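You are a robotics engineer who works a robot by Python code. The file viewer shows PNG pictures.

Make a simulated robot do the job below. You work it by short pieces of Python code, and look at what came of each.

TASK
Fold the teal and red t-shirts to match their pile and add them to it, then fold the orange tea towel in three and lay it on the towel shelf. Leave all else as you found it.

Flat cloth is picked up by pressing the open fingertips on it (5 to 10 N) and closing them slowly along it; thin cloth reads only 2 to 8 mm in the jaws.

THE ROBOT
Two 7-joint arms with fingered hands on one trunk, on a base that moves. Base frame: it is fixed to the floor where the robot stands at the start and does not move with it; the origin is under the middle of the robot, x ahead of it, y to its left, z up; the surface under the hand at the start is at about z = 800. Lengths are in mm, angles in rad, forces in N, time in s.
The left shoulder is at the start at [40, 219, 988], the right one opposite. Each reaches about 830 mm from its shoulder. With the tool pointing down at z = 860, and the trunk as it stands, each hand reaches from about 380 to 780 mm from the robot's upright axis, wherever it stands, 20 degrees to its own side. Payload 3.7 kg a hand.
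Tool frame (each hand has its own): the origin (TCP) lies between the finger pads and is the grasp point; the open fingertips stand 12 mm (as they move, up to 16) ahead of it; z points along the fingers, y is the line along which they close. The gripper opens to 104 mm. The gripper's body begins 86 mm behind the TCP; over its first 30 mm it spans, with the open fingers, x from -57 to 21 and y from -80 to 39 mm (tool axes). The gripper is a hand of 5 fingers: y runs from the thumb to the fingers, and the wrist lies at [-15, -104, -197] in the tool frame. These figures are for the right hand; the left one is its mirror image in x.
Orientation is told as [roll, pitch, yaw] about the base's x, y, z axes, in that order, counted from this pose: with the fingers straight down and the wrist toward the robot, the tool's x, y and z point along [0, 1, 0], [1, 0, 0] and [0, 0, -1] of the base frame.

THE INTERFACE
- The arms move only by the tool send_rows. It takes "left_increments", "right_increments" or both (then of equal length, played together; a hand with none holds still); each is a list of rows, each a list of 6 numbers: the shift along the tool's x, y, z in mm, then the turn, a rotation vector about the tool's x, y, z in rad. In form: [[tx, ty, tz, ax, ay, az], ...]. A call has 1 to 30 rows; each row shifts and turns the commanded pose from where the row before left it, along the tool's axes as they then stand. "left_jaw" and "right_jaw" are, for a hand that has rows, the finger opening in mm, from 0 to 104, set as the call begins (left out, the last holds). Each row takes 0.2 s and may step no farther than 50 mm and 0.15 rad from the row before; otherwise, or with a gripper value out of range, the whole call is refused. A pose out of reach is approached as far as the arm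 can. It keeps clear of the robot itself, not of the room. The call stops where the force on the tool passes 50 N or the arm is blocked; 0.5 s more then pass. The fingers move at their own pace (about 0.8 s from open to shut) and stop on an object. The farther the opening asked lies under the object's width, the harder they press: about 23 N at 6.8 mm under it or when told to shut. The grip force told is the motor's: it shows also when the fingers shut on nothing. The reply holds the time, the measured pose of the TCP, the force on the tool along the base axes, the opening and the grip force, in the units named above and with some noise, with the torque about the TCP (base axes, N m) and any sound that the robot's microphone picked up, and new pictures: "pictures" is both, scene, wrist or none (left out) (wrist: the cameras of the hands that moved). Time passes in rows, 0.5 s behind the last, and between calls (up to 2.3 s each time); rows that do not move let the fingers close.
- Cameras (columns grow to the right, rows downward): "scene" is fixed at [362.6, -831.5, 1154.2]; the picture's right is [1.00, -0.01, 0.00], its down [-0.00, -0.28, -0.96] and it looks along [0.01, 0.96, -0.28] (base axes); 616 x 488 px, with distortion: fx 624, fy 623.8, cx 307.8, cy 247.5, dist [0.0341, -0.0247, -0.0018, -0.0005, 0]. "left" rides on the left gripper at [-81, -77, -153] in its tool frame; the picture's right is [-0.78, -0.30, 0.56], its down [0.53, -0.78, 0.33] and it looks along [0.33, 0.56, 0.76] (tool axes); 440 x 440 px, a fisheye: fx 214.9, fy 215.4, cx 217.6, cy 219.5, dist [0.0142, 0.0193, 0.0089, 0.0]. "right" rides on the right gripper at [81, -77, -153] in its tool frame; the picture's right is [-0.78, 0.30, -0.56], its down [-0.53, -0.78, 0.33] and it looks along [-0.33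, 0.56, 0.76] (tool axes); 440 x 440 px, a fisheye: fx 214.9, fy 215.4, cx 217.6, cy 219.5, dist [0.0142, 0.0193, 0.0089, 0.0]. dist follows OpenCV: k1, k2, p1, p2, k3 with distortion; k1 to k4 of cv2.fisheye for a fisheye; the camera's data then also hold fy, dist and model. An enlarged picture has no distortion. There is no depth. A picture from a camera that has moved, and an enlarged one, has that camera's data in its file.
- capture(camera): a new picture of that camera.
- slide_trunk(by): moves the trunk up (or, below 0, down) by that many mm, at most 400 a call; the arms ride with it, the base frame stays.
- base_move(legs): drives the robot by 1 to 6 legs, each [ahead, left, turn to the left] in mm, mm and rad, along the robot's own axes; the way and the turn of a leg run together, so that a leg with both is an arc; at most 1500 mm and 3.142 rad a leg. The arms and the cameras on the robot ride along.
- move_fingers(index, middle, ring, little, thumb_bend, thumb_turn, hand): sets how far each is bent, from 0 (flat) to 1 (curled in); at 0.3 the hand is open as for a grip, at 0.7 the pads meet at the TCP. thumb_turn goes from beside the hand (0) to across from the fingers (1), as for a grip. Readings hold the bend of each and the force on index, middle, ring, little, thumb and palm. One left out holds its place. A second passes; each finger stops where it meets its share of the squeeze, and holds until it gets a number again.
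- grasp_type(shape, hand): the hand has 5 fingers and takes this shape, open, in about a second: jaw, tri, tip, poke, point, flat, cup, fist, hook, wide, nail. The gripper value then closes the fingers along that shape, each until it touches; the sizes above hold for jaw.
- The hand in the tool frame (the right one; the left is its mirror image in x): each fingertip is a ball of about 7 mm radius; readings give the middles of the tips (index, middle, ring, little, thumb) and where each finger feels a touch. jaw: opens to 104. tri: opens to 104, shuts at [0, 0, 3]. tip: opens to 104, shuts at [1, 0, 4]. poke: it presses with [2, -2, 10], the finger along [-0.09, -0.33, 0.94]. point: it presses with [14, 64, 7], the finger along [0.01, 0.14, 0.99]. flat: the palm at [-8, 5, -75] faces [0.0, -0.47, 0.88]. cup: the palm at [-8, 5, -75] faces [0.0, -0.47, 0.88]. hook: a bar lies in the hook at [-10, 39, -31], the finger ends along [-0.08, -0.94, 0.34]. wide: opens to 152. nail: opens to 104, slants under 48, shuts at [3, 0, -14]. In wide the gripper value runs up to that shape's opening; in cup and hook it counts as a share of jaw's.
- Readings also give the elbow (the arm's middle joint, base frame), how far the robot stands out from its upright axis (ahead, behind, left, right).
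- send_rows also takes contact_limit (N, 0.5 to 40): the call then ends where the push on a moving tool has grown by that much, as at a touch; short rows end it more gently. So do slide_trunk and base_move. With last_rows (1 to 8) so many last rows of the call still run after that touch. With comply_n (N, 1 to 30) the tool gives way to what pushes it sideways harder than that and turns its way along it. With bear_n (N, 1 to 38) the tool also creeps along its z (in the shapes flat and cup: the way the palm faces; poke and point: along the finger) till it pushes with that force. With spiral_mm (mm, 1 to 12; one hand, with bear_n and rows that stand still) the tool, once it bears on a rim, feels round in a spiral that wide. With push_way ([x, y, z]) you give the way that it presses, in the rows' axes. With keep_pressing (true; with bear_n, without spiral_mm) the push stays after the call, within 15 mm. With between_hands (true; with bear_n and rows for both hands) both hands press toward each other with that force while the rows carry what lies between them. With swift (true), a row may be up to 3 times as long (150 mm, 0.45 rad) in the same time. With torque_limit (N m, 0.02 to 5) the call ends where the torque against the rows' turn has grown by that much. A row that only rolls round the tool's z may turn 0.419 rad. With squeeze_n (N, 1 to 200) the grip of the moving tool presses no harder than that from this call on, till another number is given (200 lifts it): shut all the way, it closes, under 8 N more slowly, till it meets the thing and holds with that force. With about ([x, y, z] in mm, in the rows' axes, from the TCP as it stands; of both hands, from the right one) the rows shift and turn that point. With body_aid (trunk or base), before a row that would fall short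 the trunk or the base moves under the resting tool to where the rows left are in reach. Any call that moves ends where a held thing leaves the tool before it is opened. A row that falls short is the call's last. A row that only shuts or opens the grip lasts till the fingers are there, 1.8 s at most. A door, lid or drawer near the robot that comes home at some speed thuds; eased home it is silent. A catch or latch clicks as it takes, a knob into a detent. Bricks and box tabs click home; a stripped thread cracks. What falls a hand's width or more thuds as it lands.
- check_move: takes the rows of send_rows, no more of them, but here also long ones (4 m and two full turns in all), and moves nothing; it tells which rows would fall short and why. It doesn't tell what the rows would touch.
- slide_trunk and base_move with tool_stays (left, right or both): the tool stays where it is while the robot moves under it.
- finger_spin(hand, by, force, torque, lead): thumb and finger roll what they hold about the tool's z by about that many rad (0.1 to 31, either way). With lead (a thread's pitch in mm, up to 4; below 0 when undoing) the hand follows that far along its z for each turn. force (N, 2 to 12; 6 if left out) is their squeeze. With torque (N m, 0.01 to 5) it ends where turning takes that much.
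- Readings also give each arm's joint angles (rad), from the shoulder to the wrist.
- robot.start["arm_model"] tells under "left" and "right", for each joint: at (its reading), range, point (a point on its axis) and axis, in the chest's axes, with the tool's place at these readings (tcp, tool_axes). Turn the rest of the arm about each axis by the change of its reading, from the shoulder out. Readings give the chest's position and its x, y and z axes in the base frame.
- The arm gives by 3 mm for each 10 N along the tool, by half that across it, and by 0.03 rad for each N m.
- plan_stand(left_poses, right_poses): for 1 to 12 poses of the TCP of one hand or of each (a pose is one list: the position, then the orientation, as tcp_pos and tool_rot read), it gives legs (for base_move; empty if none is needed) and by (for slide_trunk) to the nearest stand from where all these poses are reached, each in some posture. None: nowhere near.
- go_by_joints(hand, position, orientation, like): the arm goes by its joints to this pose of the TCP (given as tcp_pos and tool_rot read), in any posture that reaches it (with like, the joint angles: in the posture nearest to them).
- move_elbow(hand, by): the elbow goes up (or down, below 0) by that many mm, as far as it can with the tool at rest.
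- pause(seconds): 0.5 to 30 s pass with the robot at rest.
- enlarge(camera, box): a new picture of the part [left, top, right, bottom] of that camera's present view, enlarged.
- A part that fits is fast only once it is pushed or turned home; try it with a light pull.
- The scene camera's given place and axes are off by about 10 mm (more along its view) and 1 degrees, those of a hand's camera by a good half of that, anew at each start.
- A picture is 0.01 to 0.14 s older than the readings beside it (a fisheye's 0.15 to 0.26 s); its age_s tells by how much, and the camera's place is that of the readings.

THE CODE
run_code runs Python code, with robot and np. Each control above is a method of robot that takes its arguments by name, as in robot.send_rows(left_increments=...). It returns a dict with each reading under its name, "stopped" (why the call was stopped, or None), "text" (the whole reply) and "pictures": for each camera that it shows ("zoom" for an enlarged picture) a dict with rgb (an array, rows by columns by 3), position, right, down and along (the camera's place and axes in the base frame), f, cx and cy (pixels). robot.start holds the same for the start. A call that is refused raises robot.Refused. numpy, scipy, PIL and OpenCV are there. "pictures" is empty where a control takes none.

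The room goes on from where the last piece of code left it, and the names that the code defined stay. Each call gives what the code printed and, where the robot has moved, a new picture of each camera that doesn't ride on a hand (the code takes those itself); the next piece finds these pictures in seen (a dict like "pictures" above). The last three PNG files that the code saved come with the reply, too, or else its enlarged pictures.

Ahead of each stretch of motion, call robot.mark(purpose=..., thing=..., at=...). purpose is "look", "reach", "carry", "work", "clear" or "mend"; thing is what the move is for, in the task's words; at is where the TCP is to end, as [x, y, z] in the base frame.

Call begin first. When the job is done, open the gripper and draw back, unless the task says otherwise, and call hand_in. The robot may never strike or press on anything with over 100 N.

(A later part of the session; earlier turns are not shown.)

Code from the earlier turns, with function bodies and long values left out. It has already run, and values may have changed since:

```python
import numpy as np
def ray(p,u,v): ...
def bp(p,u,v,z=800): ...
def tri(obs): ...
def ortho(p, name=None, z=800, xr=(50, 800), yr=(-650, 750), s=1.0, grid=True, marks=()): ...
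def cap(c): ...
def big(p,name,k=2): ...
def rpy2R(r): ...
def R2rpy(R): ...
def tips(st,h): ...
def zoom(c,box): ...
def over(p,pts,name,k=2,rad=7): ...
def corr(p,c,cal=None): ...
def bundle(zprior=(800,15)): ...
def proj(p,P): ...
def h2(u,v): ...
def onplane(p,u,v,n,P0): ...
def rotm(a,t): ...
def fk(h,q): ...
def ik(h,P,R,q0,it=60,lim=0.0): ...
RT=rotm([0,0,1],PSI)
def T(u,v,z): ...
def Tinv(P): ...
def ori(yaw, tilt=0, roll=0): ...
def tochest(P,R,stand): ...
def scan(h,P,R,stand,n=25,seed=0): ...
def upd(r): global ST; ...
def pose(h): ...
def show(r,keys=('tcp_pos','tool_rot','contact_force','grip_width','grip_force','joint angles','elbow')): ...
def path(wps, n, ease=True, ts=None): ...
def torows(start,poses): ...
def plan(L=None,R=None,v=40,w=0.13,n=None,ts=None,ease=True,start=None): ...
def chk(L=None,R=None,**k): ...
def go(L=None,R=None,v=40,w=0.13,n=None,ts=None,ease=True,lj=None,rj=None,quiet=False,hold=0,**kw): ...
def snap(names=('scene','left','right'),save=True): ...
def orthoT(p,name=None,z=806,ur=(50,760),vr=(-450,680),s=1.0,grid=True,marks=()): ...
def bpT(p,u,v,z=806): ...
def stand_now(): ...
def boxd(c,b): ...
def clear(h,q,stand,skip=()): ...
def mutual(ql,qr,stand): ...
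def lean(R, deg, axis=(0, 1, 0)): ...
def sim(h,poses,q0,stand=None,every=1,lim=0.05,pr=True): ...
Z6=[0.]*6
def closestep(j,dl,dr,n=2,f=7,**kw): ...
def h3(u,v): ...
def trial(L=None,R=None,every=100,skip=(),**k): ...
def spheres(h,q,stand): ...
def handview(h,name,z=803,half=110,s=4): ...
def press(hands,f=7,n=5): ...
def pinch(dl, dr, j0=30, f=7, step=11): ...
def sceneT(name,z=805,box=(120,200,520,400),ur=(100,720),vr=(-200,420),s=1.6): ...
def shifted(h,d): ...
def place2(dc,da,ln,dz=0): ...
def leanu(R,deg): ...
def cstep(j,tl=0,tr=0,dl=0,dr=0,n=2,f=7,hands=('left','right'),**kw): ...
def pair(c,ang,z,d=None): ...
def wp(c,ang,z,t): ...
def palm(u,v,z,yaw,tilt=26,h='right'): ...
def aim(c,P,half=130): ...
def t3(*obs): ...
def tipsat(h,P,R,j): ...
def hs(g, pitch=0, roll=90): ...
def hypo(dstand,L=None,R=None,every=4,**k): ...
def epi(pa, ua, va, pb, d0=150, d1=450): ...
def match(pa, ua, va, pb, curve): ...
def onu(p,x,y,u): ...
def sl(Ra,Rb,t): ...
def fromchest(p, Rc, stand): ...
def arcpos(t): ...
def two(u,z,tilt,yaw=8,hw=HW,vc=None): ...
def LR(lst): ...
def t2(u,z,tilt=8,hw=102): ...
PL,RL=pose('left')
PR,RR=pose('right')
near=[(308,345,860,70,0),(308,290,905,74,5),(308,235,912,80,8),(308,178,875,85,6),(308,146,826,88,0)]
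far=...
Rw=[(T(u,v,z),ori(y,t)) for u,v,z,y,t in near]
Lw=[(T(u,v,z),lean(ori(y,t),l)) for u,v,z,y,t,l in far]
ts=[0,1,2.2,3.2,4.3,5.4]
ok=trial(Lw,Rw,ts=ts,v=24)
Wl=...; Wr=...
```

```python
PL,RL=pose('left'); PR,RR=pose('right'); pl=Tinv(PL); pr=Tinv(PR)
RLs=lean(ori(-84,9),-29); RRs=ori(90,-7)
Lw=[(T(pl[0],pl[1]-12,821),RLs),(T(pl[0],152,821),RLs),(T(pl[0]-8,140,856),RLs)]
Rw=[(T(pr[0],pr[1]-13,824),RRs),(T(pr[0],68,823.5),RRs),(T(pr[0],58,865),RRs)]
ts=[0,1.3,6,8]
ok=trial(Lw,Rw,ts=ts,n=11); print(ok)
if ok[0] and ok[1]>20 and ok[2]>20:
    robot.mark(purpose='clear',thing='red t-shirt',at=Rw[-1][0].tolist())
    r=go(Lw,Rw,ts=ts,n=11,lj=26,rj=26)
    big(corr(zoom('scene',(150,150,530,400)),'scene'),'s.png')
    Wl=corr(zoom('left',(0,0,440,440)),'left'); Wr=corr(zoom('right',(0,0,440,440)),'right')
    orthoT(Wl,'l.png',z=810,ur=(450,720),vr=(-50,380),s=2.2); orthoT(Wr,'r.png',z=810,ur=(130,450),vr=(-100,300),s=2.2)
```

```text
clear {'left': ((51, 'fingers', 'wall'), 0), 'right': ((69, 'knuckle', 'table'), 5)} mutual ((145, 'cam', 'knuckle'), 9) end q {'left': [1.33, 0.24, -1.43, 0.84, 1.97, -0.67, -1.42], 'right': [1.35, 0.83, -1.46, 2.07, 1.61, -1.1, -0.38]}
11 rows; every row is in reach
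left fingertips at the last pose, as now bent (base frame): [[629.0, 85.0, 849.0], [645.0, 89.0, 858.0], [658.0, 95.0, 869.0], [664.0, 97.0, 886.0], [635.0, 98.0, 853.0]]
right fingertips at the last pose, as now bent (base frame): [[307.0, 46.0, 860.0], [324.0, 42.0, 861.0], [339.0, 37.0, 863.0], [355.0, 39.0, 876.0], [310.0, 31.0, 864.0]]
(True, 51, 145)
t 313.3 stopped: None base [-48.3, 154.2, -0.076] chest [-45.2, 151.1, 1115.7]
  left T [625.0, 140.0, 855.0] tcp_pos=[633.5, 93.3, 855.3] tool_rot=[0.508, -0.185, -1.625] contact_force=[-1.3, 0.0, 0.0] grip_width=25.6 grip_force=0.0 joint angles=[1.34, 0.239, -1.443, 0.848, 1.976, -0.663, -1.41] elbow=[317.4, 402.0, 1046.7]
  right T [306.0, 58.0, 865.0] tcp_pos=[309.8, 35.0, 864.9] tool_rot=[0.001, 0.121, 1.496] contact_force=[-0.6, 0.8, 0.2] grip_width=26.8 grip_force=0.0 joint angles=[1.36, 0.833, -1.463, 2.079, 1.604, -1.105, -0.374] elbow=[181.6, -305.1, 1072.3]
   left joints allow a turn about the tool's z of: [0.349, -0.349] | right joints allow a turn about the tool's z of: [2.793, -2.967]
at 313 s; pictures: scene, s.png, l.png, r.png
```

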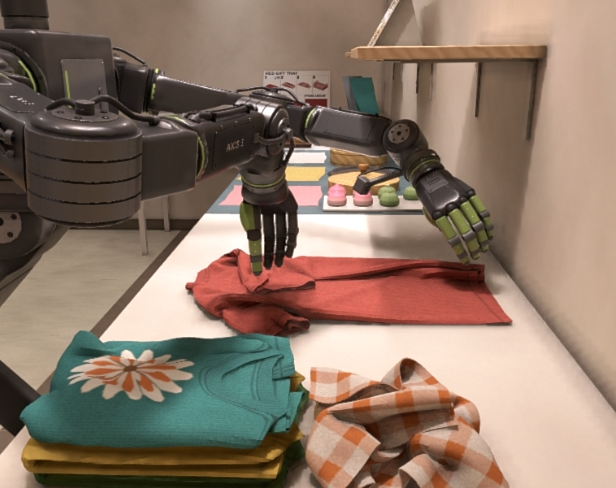

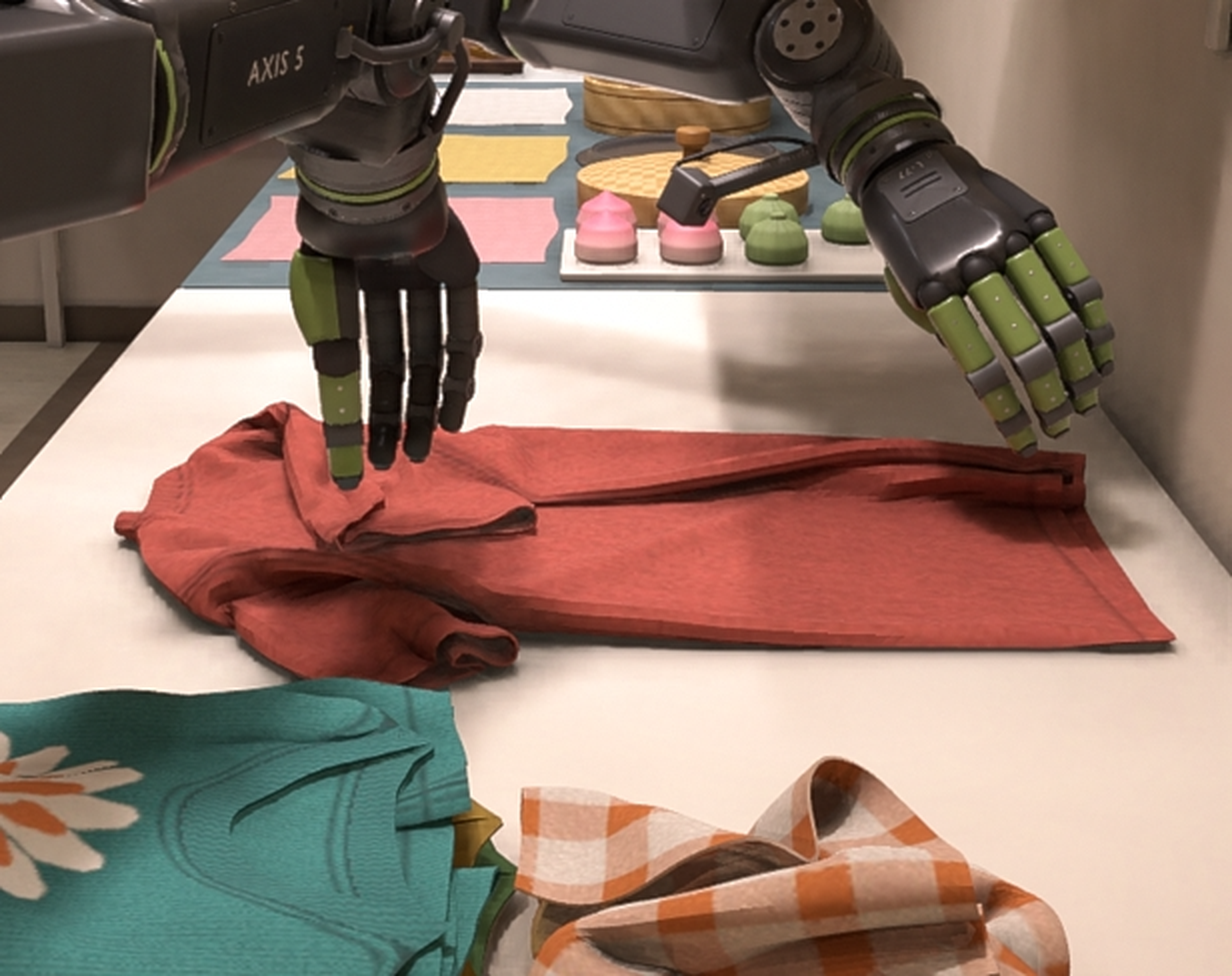

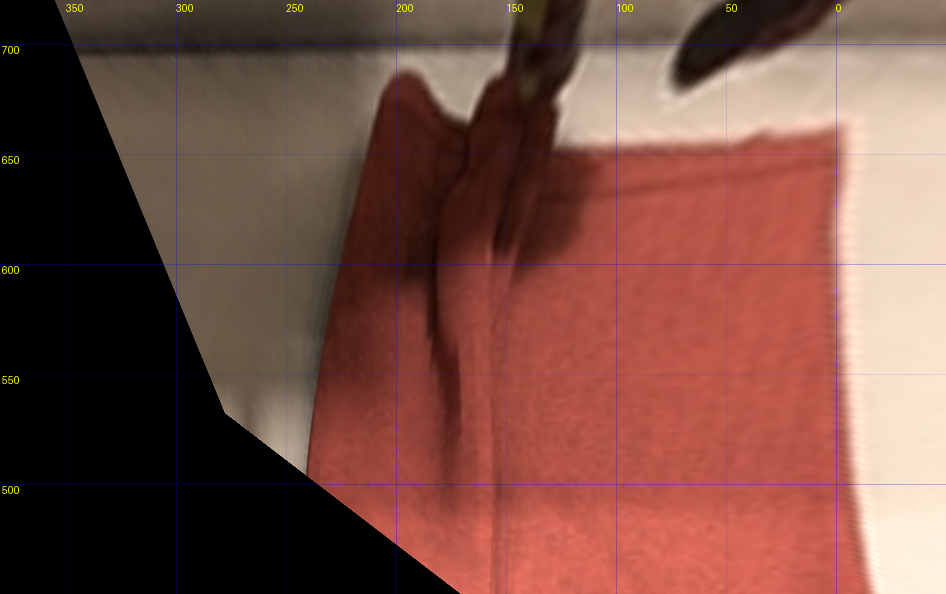

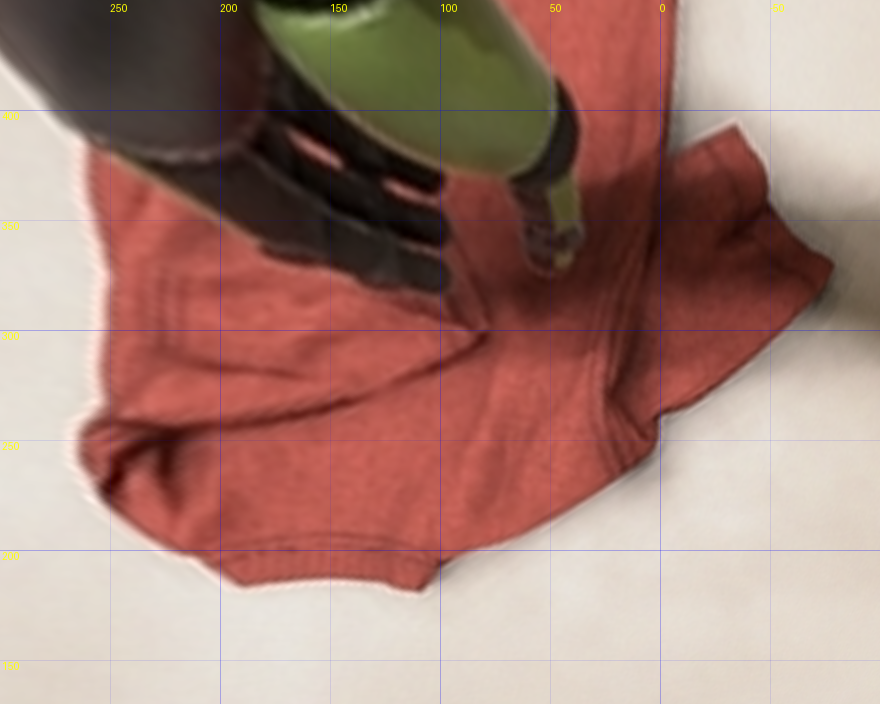

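```python
Al=aim('left',T(620,185,815),90); As=corr(zoom('scene',(400,235,520,330)),'scene')
big(Al,'l.png'); big(As,'s.png')
```

```text
at 313 s; pictures: l.png, s.png
```

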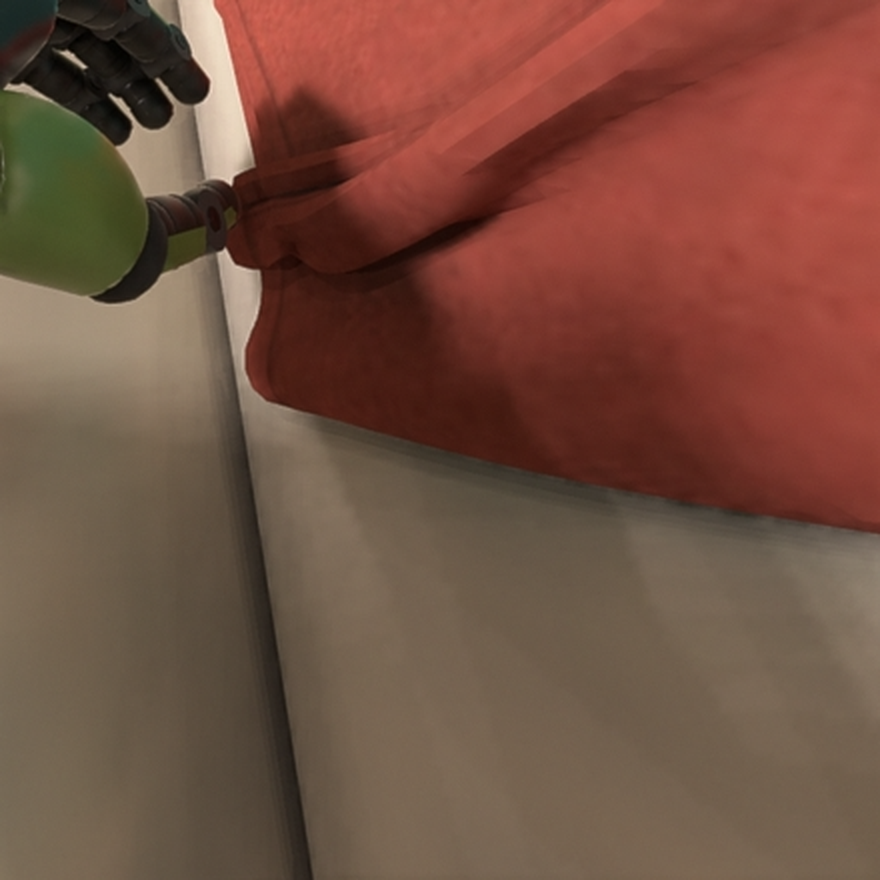

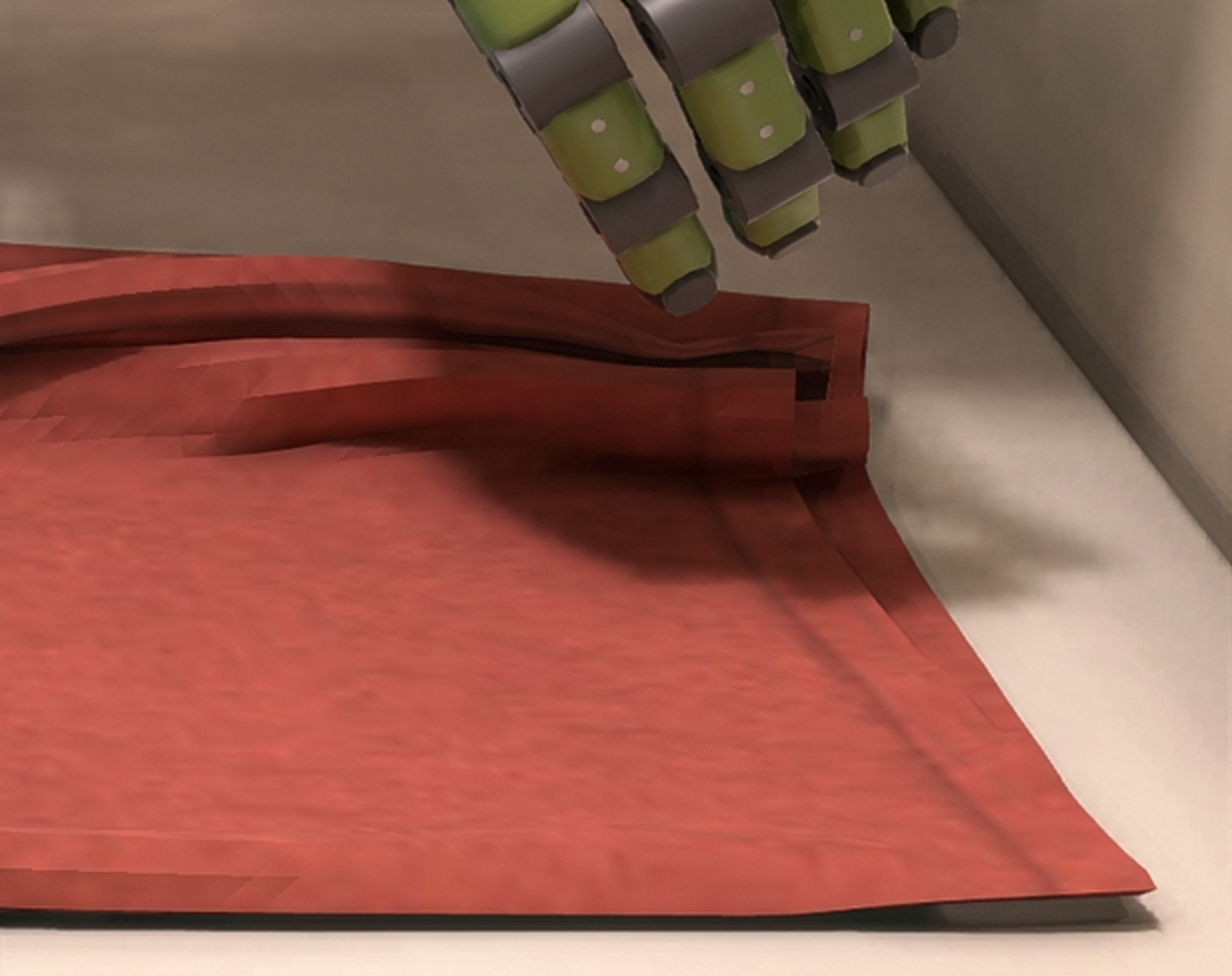

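```python
robot.mark(purpose='mend',thing='red t-shirt',at=T(636,248,818).tolist())
Rm=lean(ori(-84,2),-27)
Lw=[(T(632,185,850),Rm),(T(636,198,835),Rm),(T(636,198,819),Rm)]
ok=trial(Lw,None,v=18); print(ok)
def slide(h,d,n,f,**kw):
    P,R=pose(h); dv=R.T@(RT@np.array(d,float))/n
    return upd(robot.send_rows(**{h+'_increments':[Z6]*2+[[*dv.tolist(),0,0,0]]*n},bear_n=f,push_way=(R.T@np.array([0,0,-1.])).tolist(),**kw))
if ok[0] and ok[1]>20:
    r=go(Lw,None,v=18,lj=4,quiet=True)
    r=slide('left',(0,52,0),6,2.5); show(r)
    Al=aim('left',T(620,215,815),100); As=corr(zoom('scene',(400,235,520,330)),'scene')
    big(Al,'l.png'); big(As,'s.png')
    orthoT(corr(zoom('left',(0,0,440,440)),'left'),'lo.png',z=810,ur=(450,720),vr=(-50,380),s=2.2)
```

```text
clear {'left': ((46, 'fingers', 'wall'), 4)} mutual ((149, 'cam', 'knuckle'), 0) end q {'left': [1.32, 0.25, -1.47, 0.73, 1.97, -0.73, -1.46]}
7 rows; every row is in reach
left fingertips at the last pose, as now bent (base frame): [[646.0, 130.0, 814.0], [660.0, 131.0, 823.0], [674.0, 131.0, 834.0], [682.0, 131.0, 851.0], [651.0, 171.0, 815.0]]
(True, 46, 149)
t 317.3 stopped: None base [-48.3, 154.2, -0.076] chest [-44.5, 151.6, 1114.2]
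  left T [636.0, 250.0, 818.0] tcp_pos=[653.2, 202.2, 818.1] tool_rot=[0.48, -0.089, -1.575] contact_force=[-0.5, -1.1, 1.5] grip_width=3.9 grip_force=0.0 joint angles=[1.3, 0.358, -1.415, 0.764, 2.002, -0.773, -1.562] elbow=[309.0, 436.2, 1039.4]
  right T [308.0, 58.0, 864.0] tcp_pos=[311.4, 35.2, 864.5] tool_rot=[0.001, 0.122, 1.496] contact_force=[0.9, 0.4, -0.4] grip_width=26.8 grip_force=0.0 joint angles=[1.361, 0.833, -1.461, 2.079, 1.606, -1.107, -0.372] elbow=[181.6, -305.1, 1072.3]
   left joints allow a turn about the tool's z of: [0.349, -0.349]
at 317 s; pictures: scene, l.png, s.png, lo.png
```

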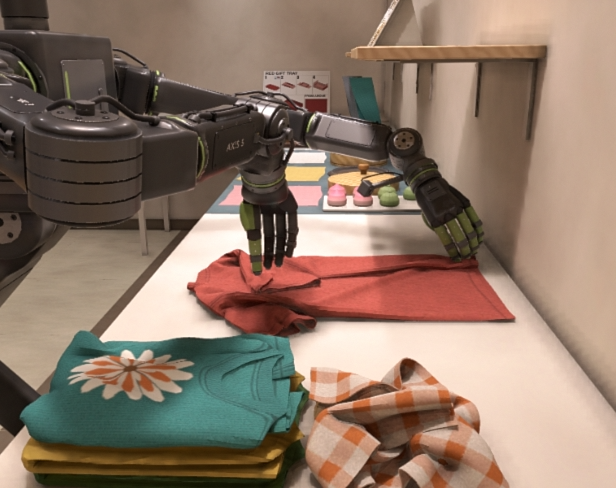

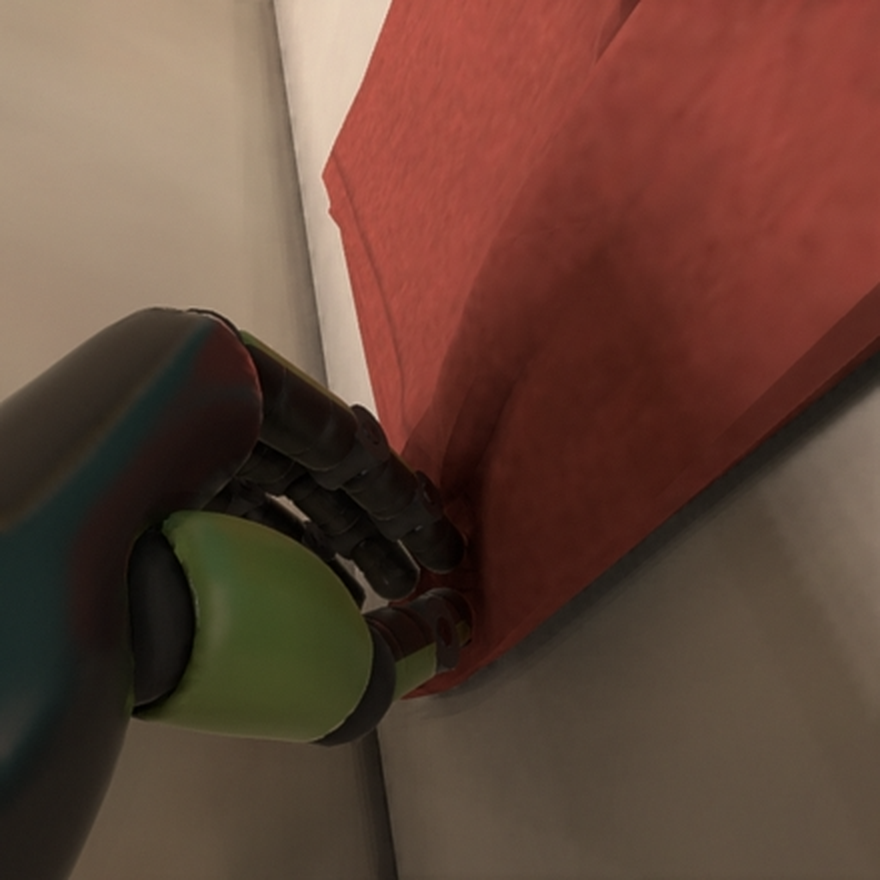

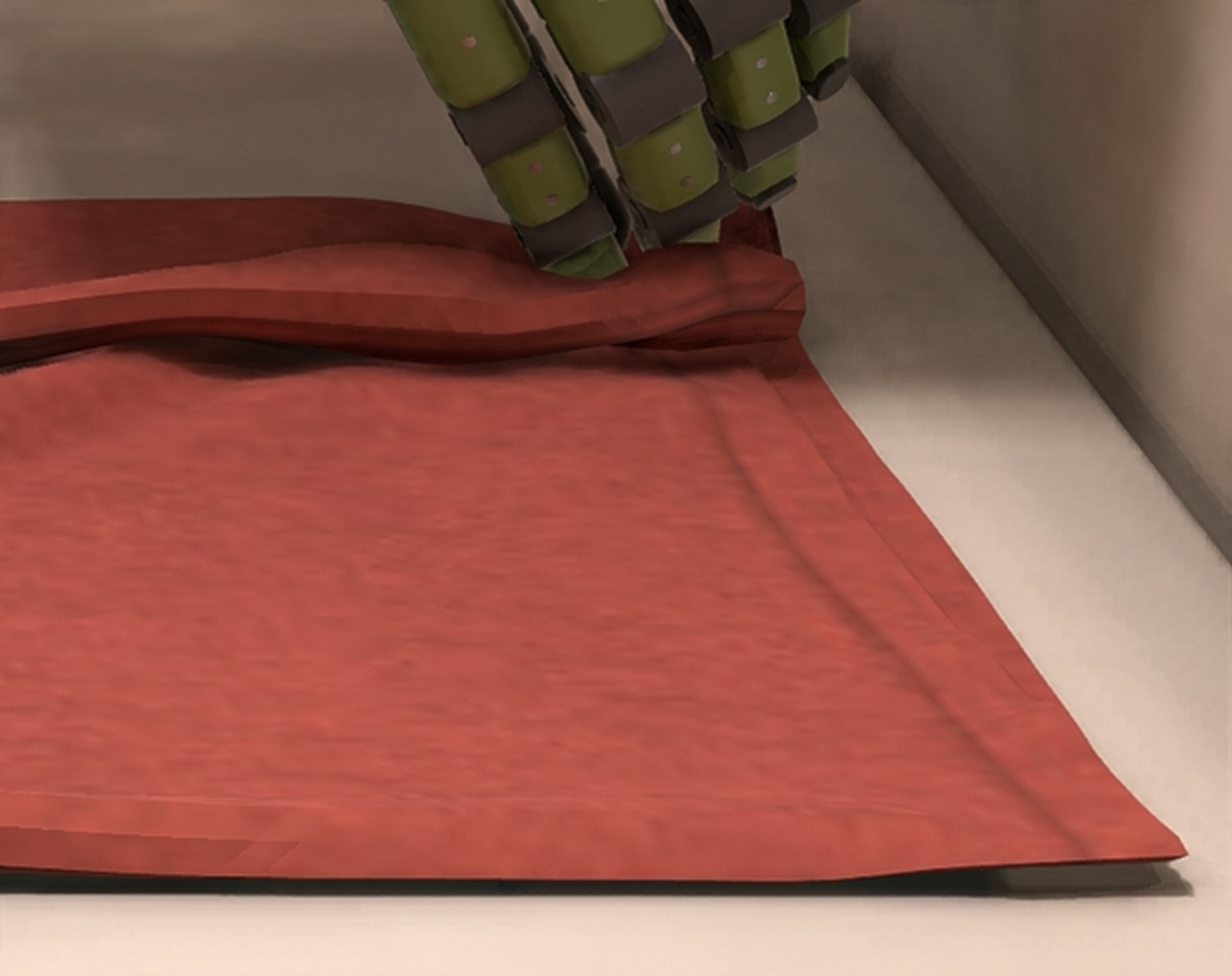

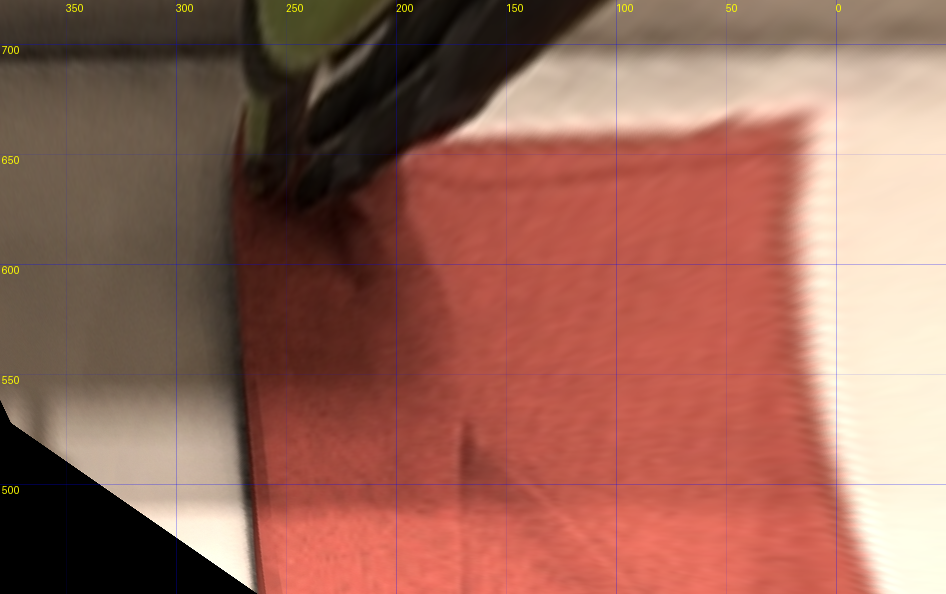

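```python
robot.mark(purpose='clear',thing='red t-shirt',at=T(615,240,858).tolist())
PL,RL=pose('left')
Lw=[(T(633,250,836),RL),(T(612,236,858),RL)]
r=go(Lw,None,v=16,quiet=True)
robot.mark(purpose='reach',thing='red t-shirt',at=T(325,-45,864).tolist())
r=upd(robot.base_move(legs=[[15,-100,0]])); show(r); print(stand_now())
Wl=corr(zoom('left',(0,0,440,440)),'left'); Wr=corr(zoom('right',(0,0,440,440)),'right')
orthoT(Wl,'l.png',z=808,ur=(450,720),vr=(-80,350),s=2.2); orthoT(Wr,'r.png',z=808,ur=(130,450),vr=(-130,300),s=2.2)
p=sceneT('s.png',z=806,ur=(130,720),vr=(-150,330),s=1.7)
```

```text
t 320.5 stopped: None base [-45.9, 52.8, -0.075] chest [-36.9, 50.9, 1114.7]
  left T [627.0, 136.0, 856.0] tcp_pos=[634.9, 88.7, 856.1] tool_rot=[0.476, -0.083, -1.572] contact_force=[0.0, -1.0, 0.0] grip_width=2.1 grip_force=0.1 joint angles=[1.375, 0.461, -1.482, 1.037, 1.892, -0.73, -1.302] elbow=[311.4, 365.9, 1059.1]
  right T [323.0, -43.0, 866.0] tcp_pos=[319.1, -66.4, 865.7] tool_rot=[0.001, 0.121, 1.496] contact_force=[-0.8, 0.4, 0.1] grip_width=26.8 grip_force=0.1 joint angles=[1.361, 0.833, -1.461, 2.079, 1.607, -1.107, -0.372] elbow=[190.9, -409.5, 1069.1]
(np.float64(-40.57065398111684), np.float64(48.02543113335359), np.float64(-0.04718346348117363), np.float64(1114.7))
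at 321 s; pictures: scene, l.png, r.png, s.png
```

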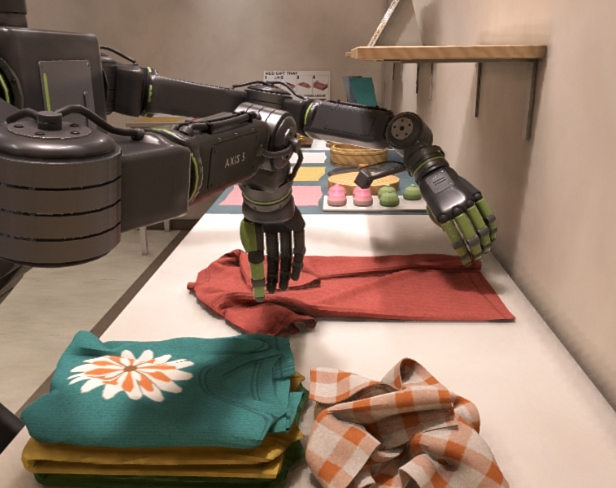

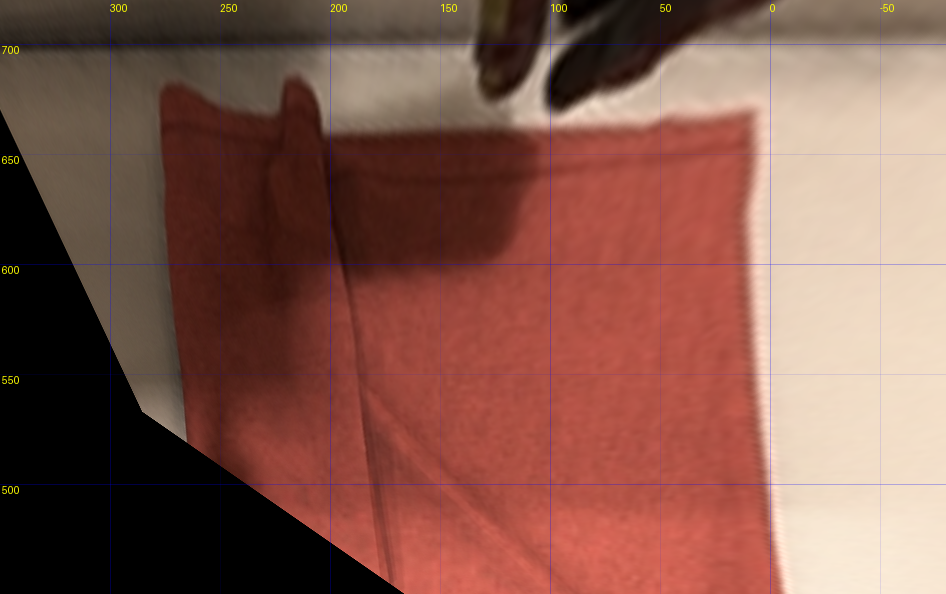

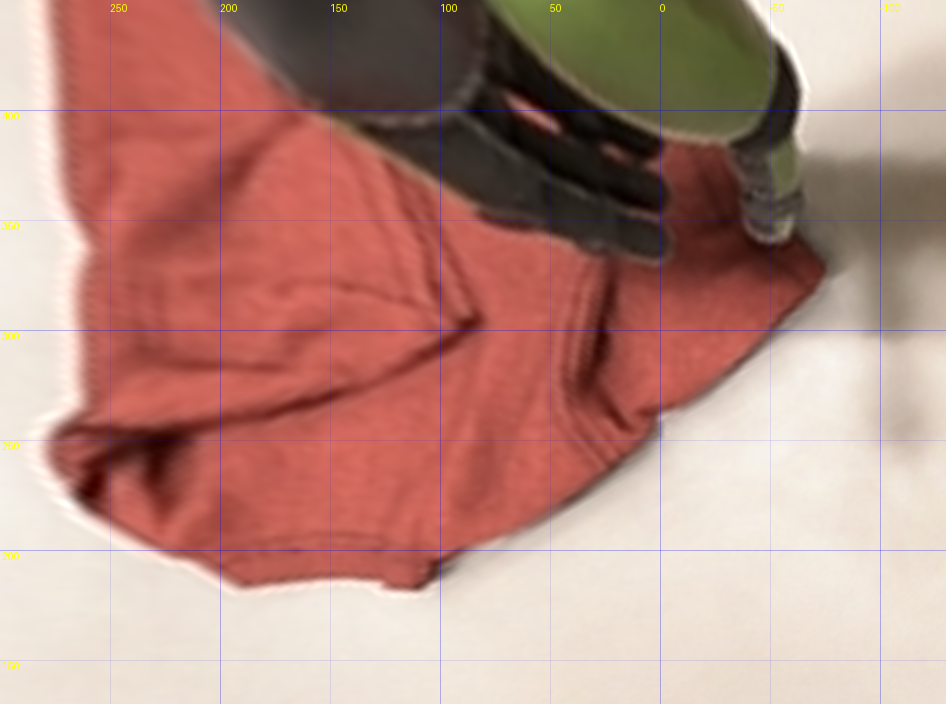

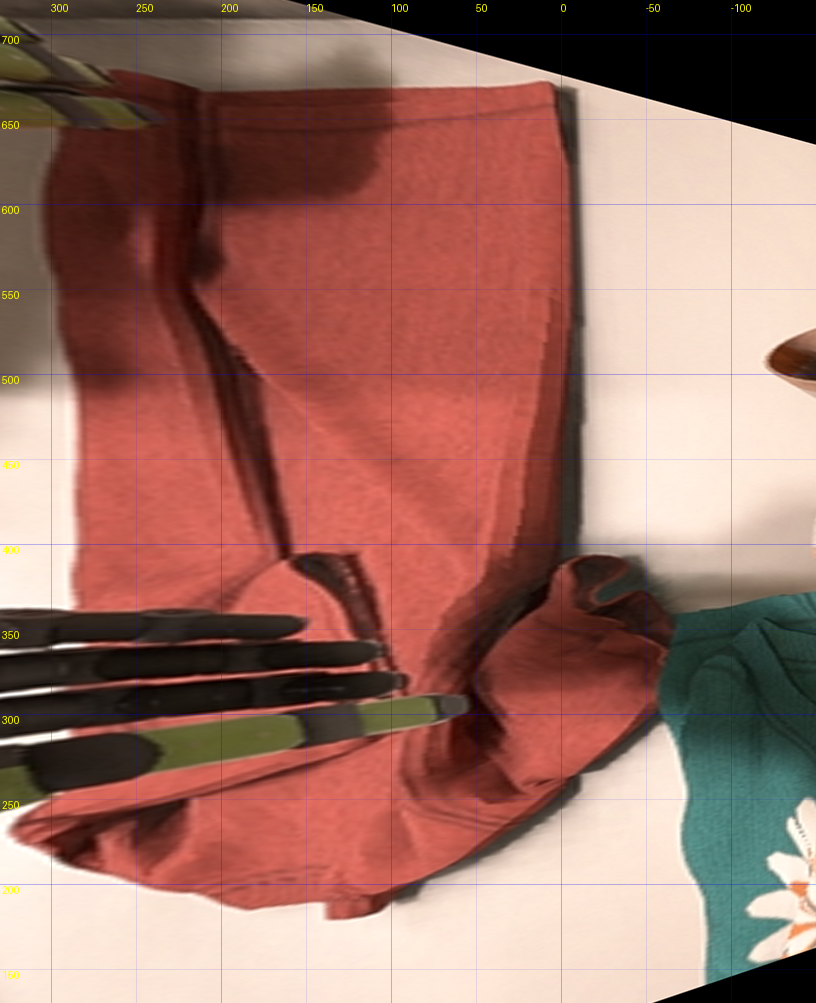

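```python
RLf=lean(ori(-82,-2),-26); RRn=ori(104,3)
Lw=[(T(634,55,850),RLf),(T(639,27,826),RLf)]
Rw=[(T(326,-55,848),ori(100,0)),(T(329,-56,826),RRn)]
ok=trial(Lw,Rw,ts=[0,2,3.2],v=28); print(ok)
if ok[0] and ok[1]>25 and ok[2]>25:
    robot.mark(purpose='reach',thing='red t-shirt',at=Lw[-1][0].tolist())
    r=go(Lw,Rw,ts=[0,2,3.2],v=28,lj=35,rj=40)
    handview('left','l.png',z=806); handview('right','r.png',z=806)
```

```text
clear {'left': ((40, 'fingers', 'wall'), 6), 'right': ((61, 'flange', 'pile'), 6)} mutual ((128, 'cam', 'knuckle'), 6) end q {'left': [1.38, 0.12, -1.59, 0.75, 1.79, -0.66, -1.1], 'right': [1.2, 0.88, -1.42, 1.91, 1.86, -1.06, -0.96]}
7 rows; every row is in reach
left fingertips at the last pose, as now bent (base frame): [[637.0, -28.0, 820.0], [652.0, -28.0, 827.0], [666.0, -28.0, 838.0], [674.0, -28.0, 855.0], [641.0, -10.0, 822.0]]
right fingertips at the last pose, as now bent (base frame): [[314.0, -61.0, 822.0], [331.0, -58.0, 822.0], [347.0, -55.0, 825.0], [362.0, -51.0, 838.0], [327.0, -100.0, 821.0]]
(True, 40, 128)
t 322.4 stopped: None base [-45.9, 52.9, -0.075] chest [-37.1, 50.4, 1114.9]
  left T [640.0, 26.0, 826.0] tcp_pos=[639.7, -21.6, 826.0] tool_rot=[0.455, -0.028, -1.509] contact_force=[-0.1, -0.1, 0.2] grip_width=33.0 grip_force=0.1 joint angles=[1.386, 0.117, -1.585, 0.763, 1.778, -0.66, -1.1] elbow=[326.0, 261.5, 1056.9]
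  right T [329.0, -56.0, 825.0] tcp_pos=[323.7, -80.3, 825.1] tool_rot=[0.002, -0.047, 1.737] contact_force=[-0.1, 0.1, 0.4] grip_width=40.8 grip_force=0.2 joint angles=[1.192, 0.88, -1.41, 1.92, 1.841, -1.063, -0.937] elbow=[166.0, -416.3, 1039.7]
   left joints allow a turn about the tool's z of: [0.175, -0.175] | right joints allow a turn about the tool's z of: [3.142, -2.618]
at 322 s; pictures: scene, l.png, r.png
```

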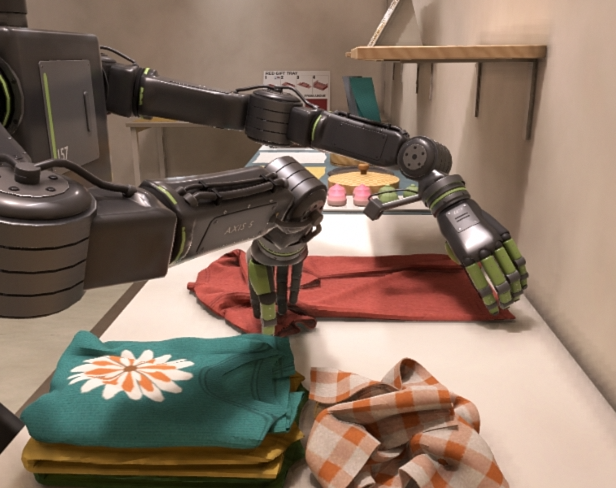

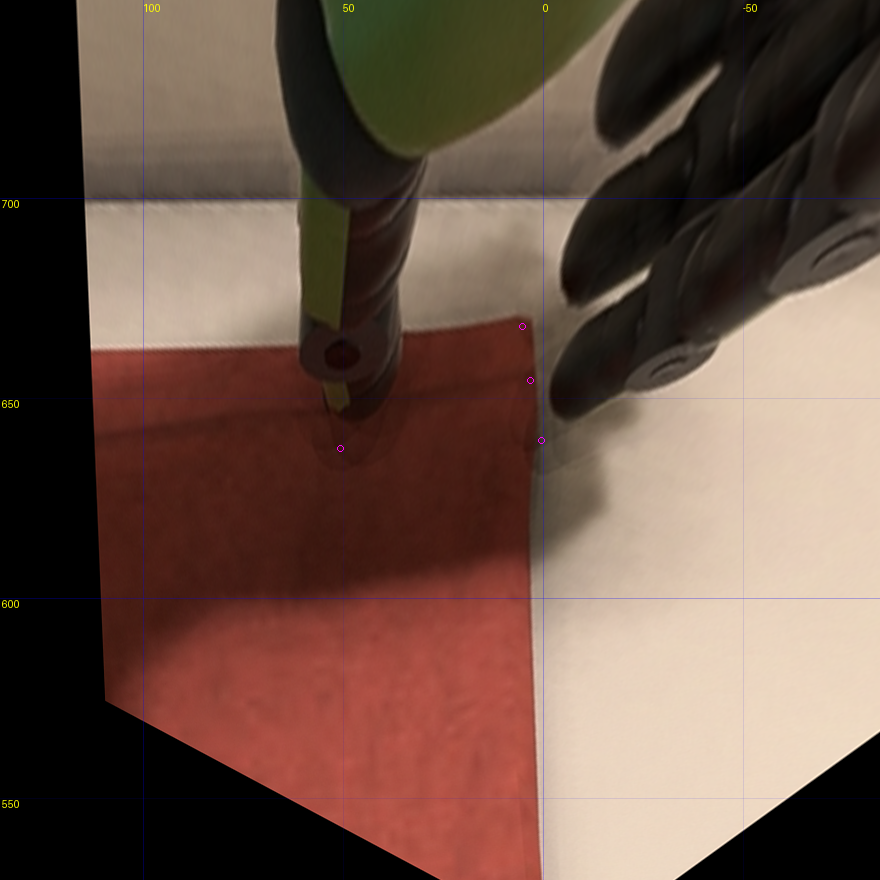

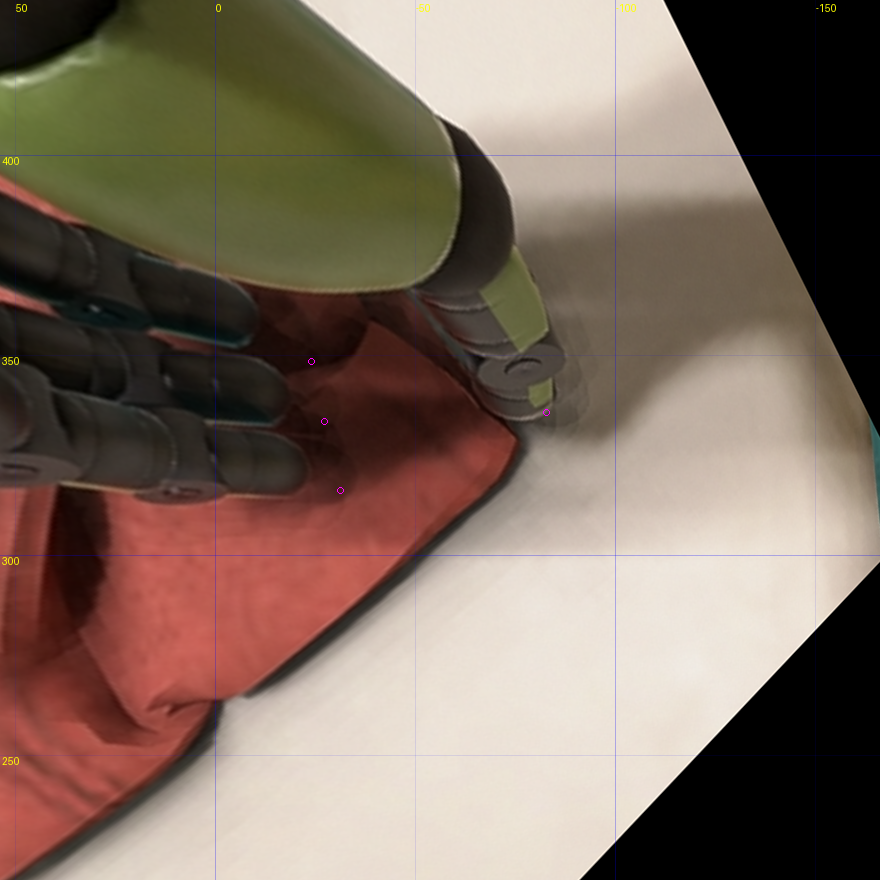

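```python
PL,RL=pose('left'); PR,RR=pose('right')
Lw=[(PL+RT@np.array([-1,-4,-9.]),lean(ori(-82,-4),-26))]; Rw=[(PR+RT@np.array([1,3,-8.]),ori(104,6))]
r=go(Lw,Rw,n=2,quiet=True)
r=cstep(35,n=3,f=7,squeeze_n=22)
for j in (26,17,8):
    r=cstep(j,dl=-3)
    if r['stopped']: break
r=cstep(0,n=3)
big(aim('left',pose('left')[0],60),'l.png'); big(aim('right',pose('right')[0],60),'r.png')
print(Tinv(pose('left')[0]),Tinv(pose('right')[0]))
Wr=corr(zoom('right',(0,0,440,440)),'right'); orthoT(Wr,'ro.png',z=806,ur=(130,450),vr=(-130,300),s=2.2)
```

```text
35 [('l', 7.4, [-0.18, 0.04], 33.0, 0.0, [802.3, 810.2, 805.0]), ('r', 9.9, [-0.02, 0.04], 19.6, 0.5, [802.9, 802.9, 803.2])] None
26 [('l', 5.7, [-0.09, 0.0], 25.1, 0.1, [802.3, 809.6, 805.5]), ('r', 6.1, [-0.17, -0.06], 28.6, 0.0, [806.0, 806.0, 802.3])] stopped in row 2 (left hand): the held thing left the tool; the commanded pose is now the measured one
0 [('l', 5.8, [-0.02, 0.05], 0.0, 21.8, [801.9, 809.5, 807.0]), ('r', 8.2, [0.07, 0.04], 5.1, 22.6, [802.1, 803.8, 805.3])] None
[642.40471182  23.77301468 815.1       ] [329.62336581 -48.80631837 811.9       ]
at 330 s; pictures: scene, l.png, r.png, ro.png
```

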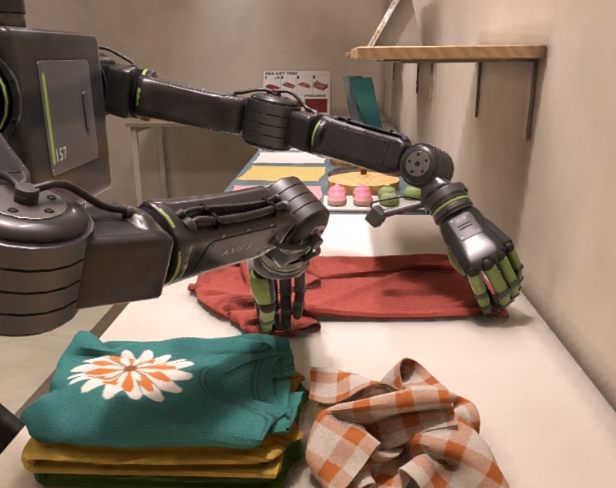

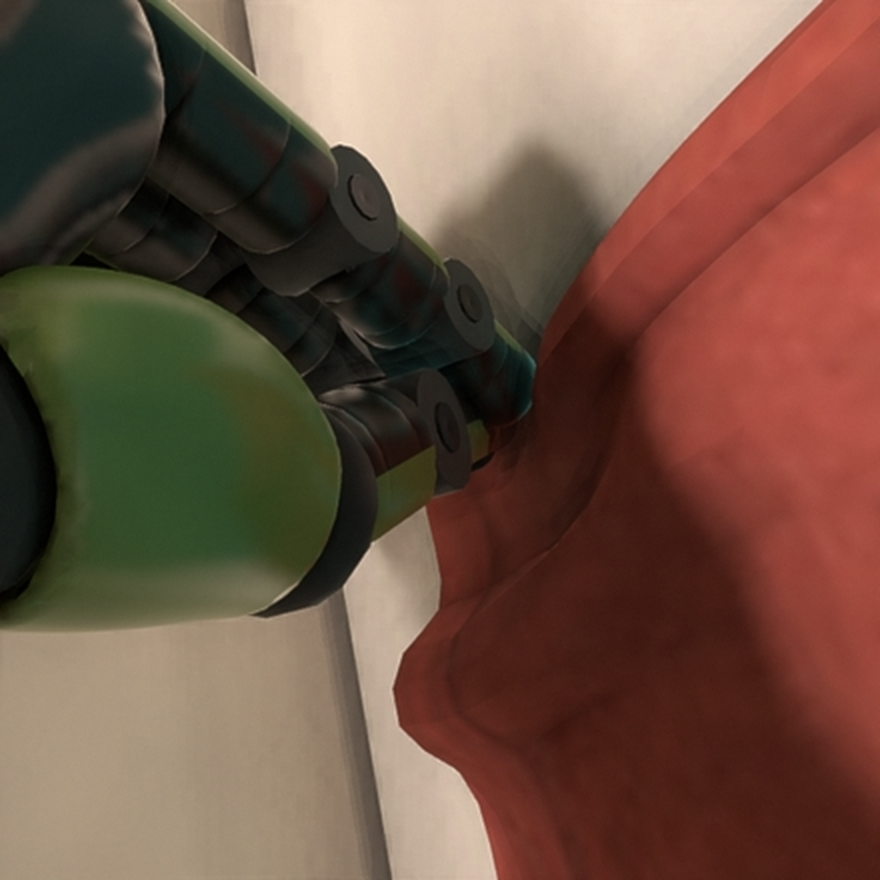

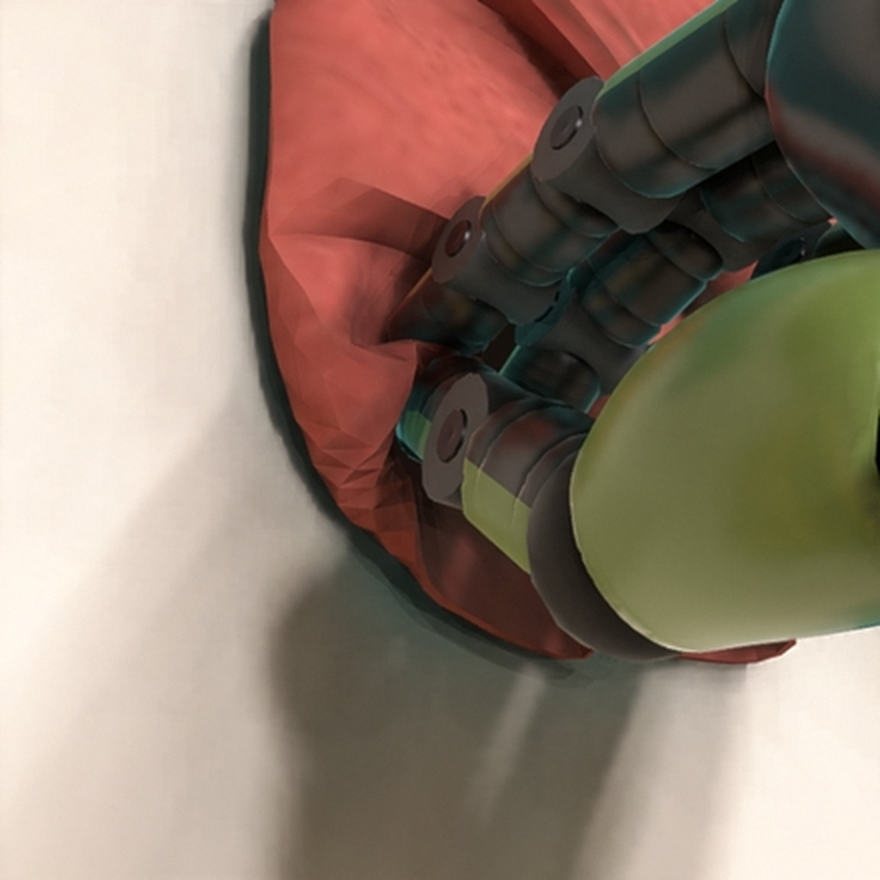

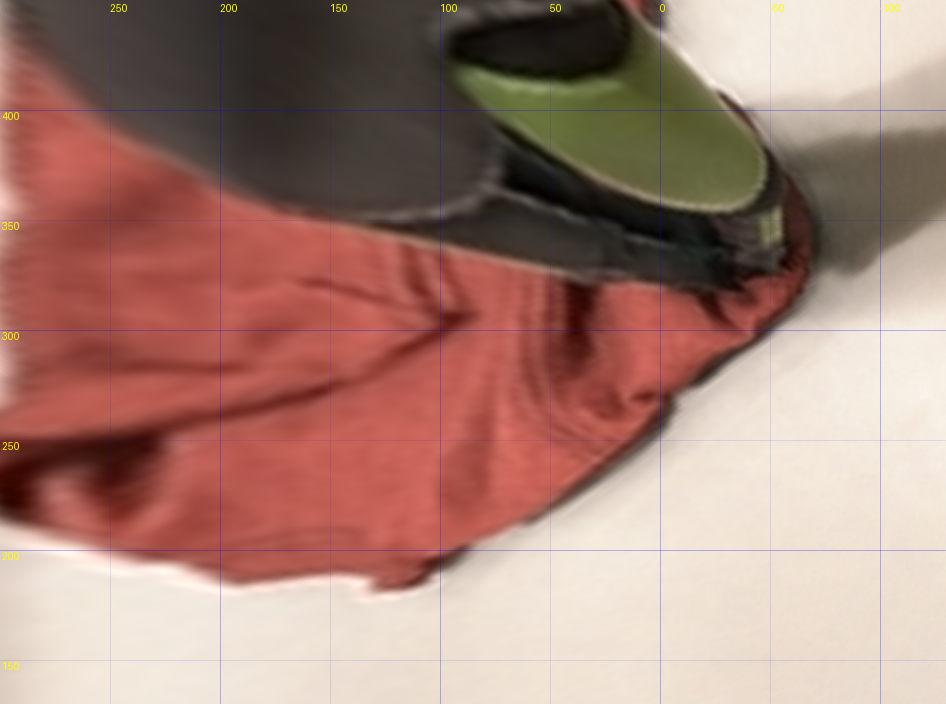

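```python
robot.mark(purpose='mend',thing='red t-shirt',at=T(639,27,826).tolist())
RLf=lean(ori(-82,1),-24)
r=go([(T(638,24,827),RLf)],None,n=2,quiet=True)
big(aim('left',pose('left')[0],60),'l0.png')
r=upd(robot.send_rows(left_increments=[Z6],left_jaw=36)); show(r)
handview('left','l.png',z=806)
big(corr(zoom('scene',(420,250,540,345)),'scene'),'s.png')
```

```text
t 333.6 stopped: None base [-46.0, 52.9, -0.075] chest [-37.3, 49.5, 1114.5]
  left T [638.0, 26.0, 821.0] tcp_pos=[637.7, -21.2, 821.3] tool_rot=[0.419, -0.063, -1.528] contact_force=[-0.3, -0.3, -0.2] grip_width=34.5 grip_force=0.1 joint angles=[1.351, 0.105, -1.506, 0.703, 1.829, -0.705, -1.208] elbow=[326.2, 255.8, 1047.0]
  right T [330.0, -48.0, 812.0] tcp_pos=[325.5, -72.8, 812.1] tool_rot=[-0.005, -0.111, 1.746] contact_force=[-2.0, -1.4, 9.2] grip_width=0.0 grip_force=22.3 joint angles=[1.126, 0.873, -1.388, 1.88, 1.876, -1.025, -1.028] elbow=[163.7, -413.8, 1022.9]
   left joints allow a turn about the tool's z of: [0.175, -0.175]
at 334 s; pictures: scene, l0.png, l.png, s.png
```

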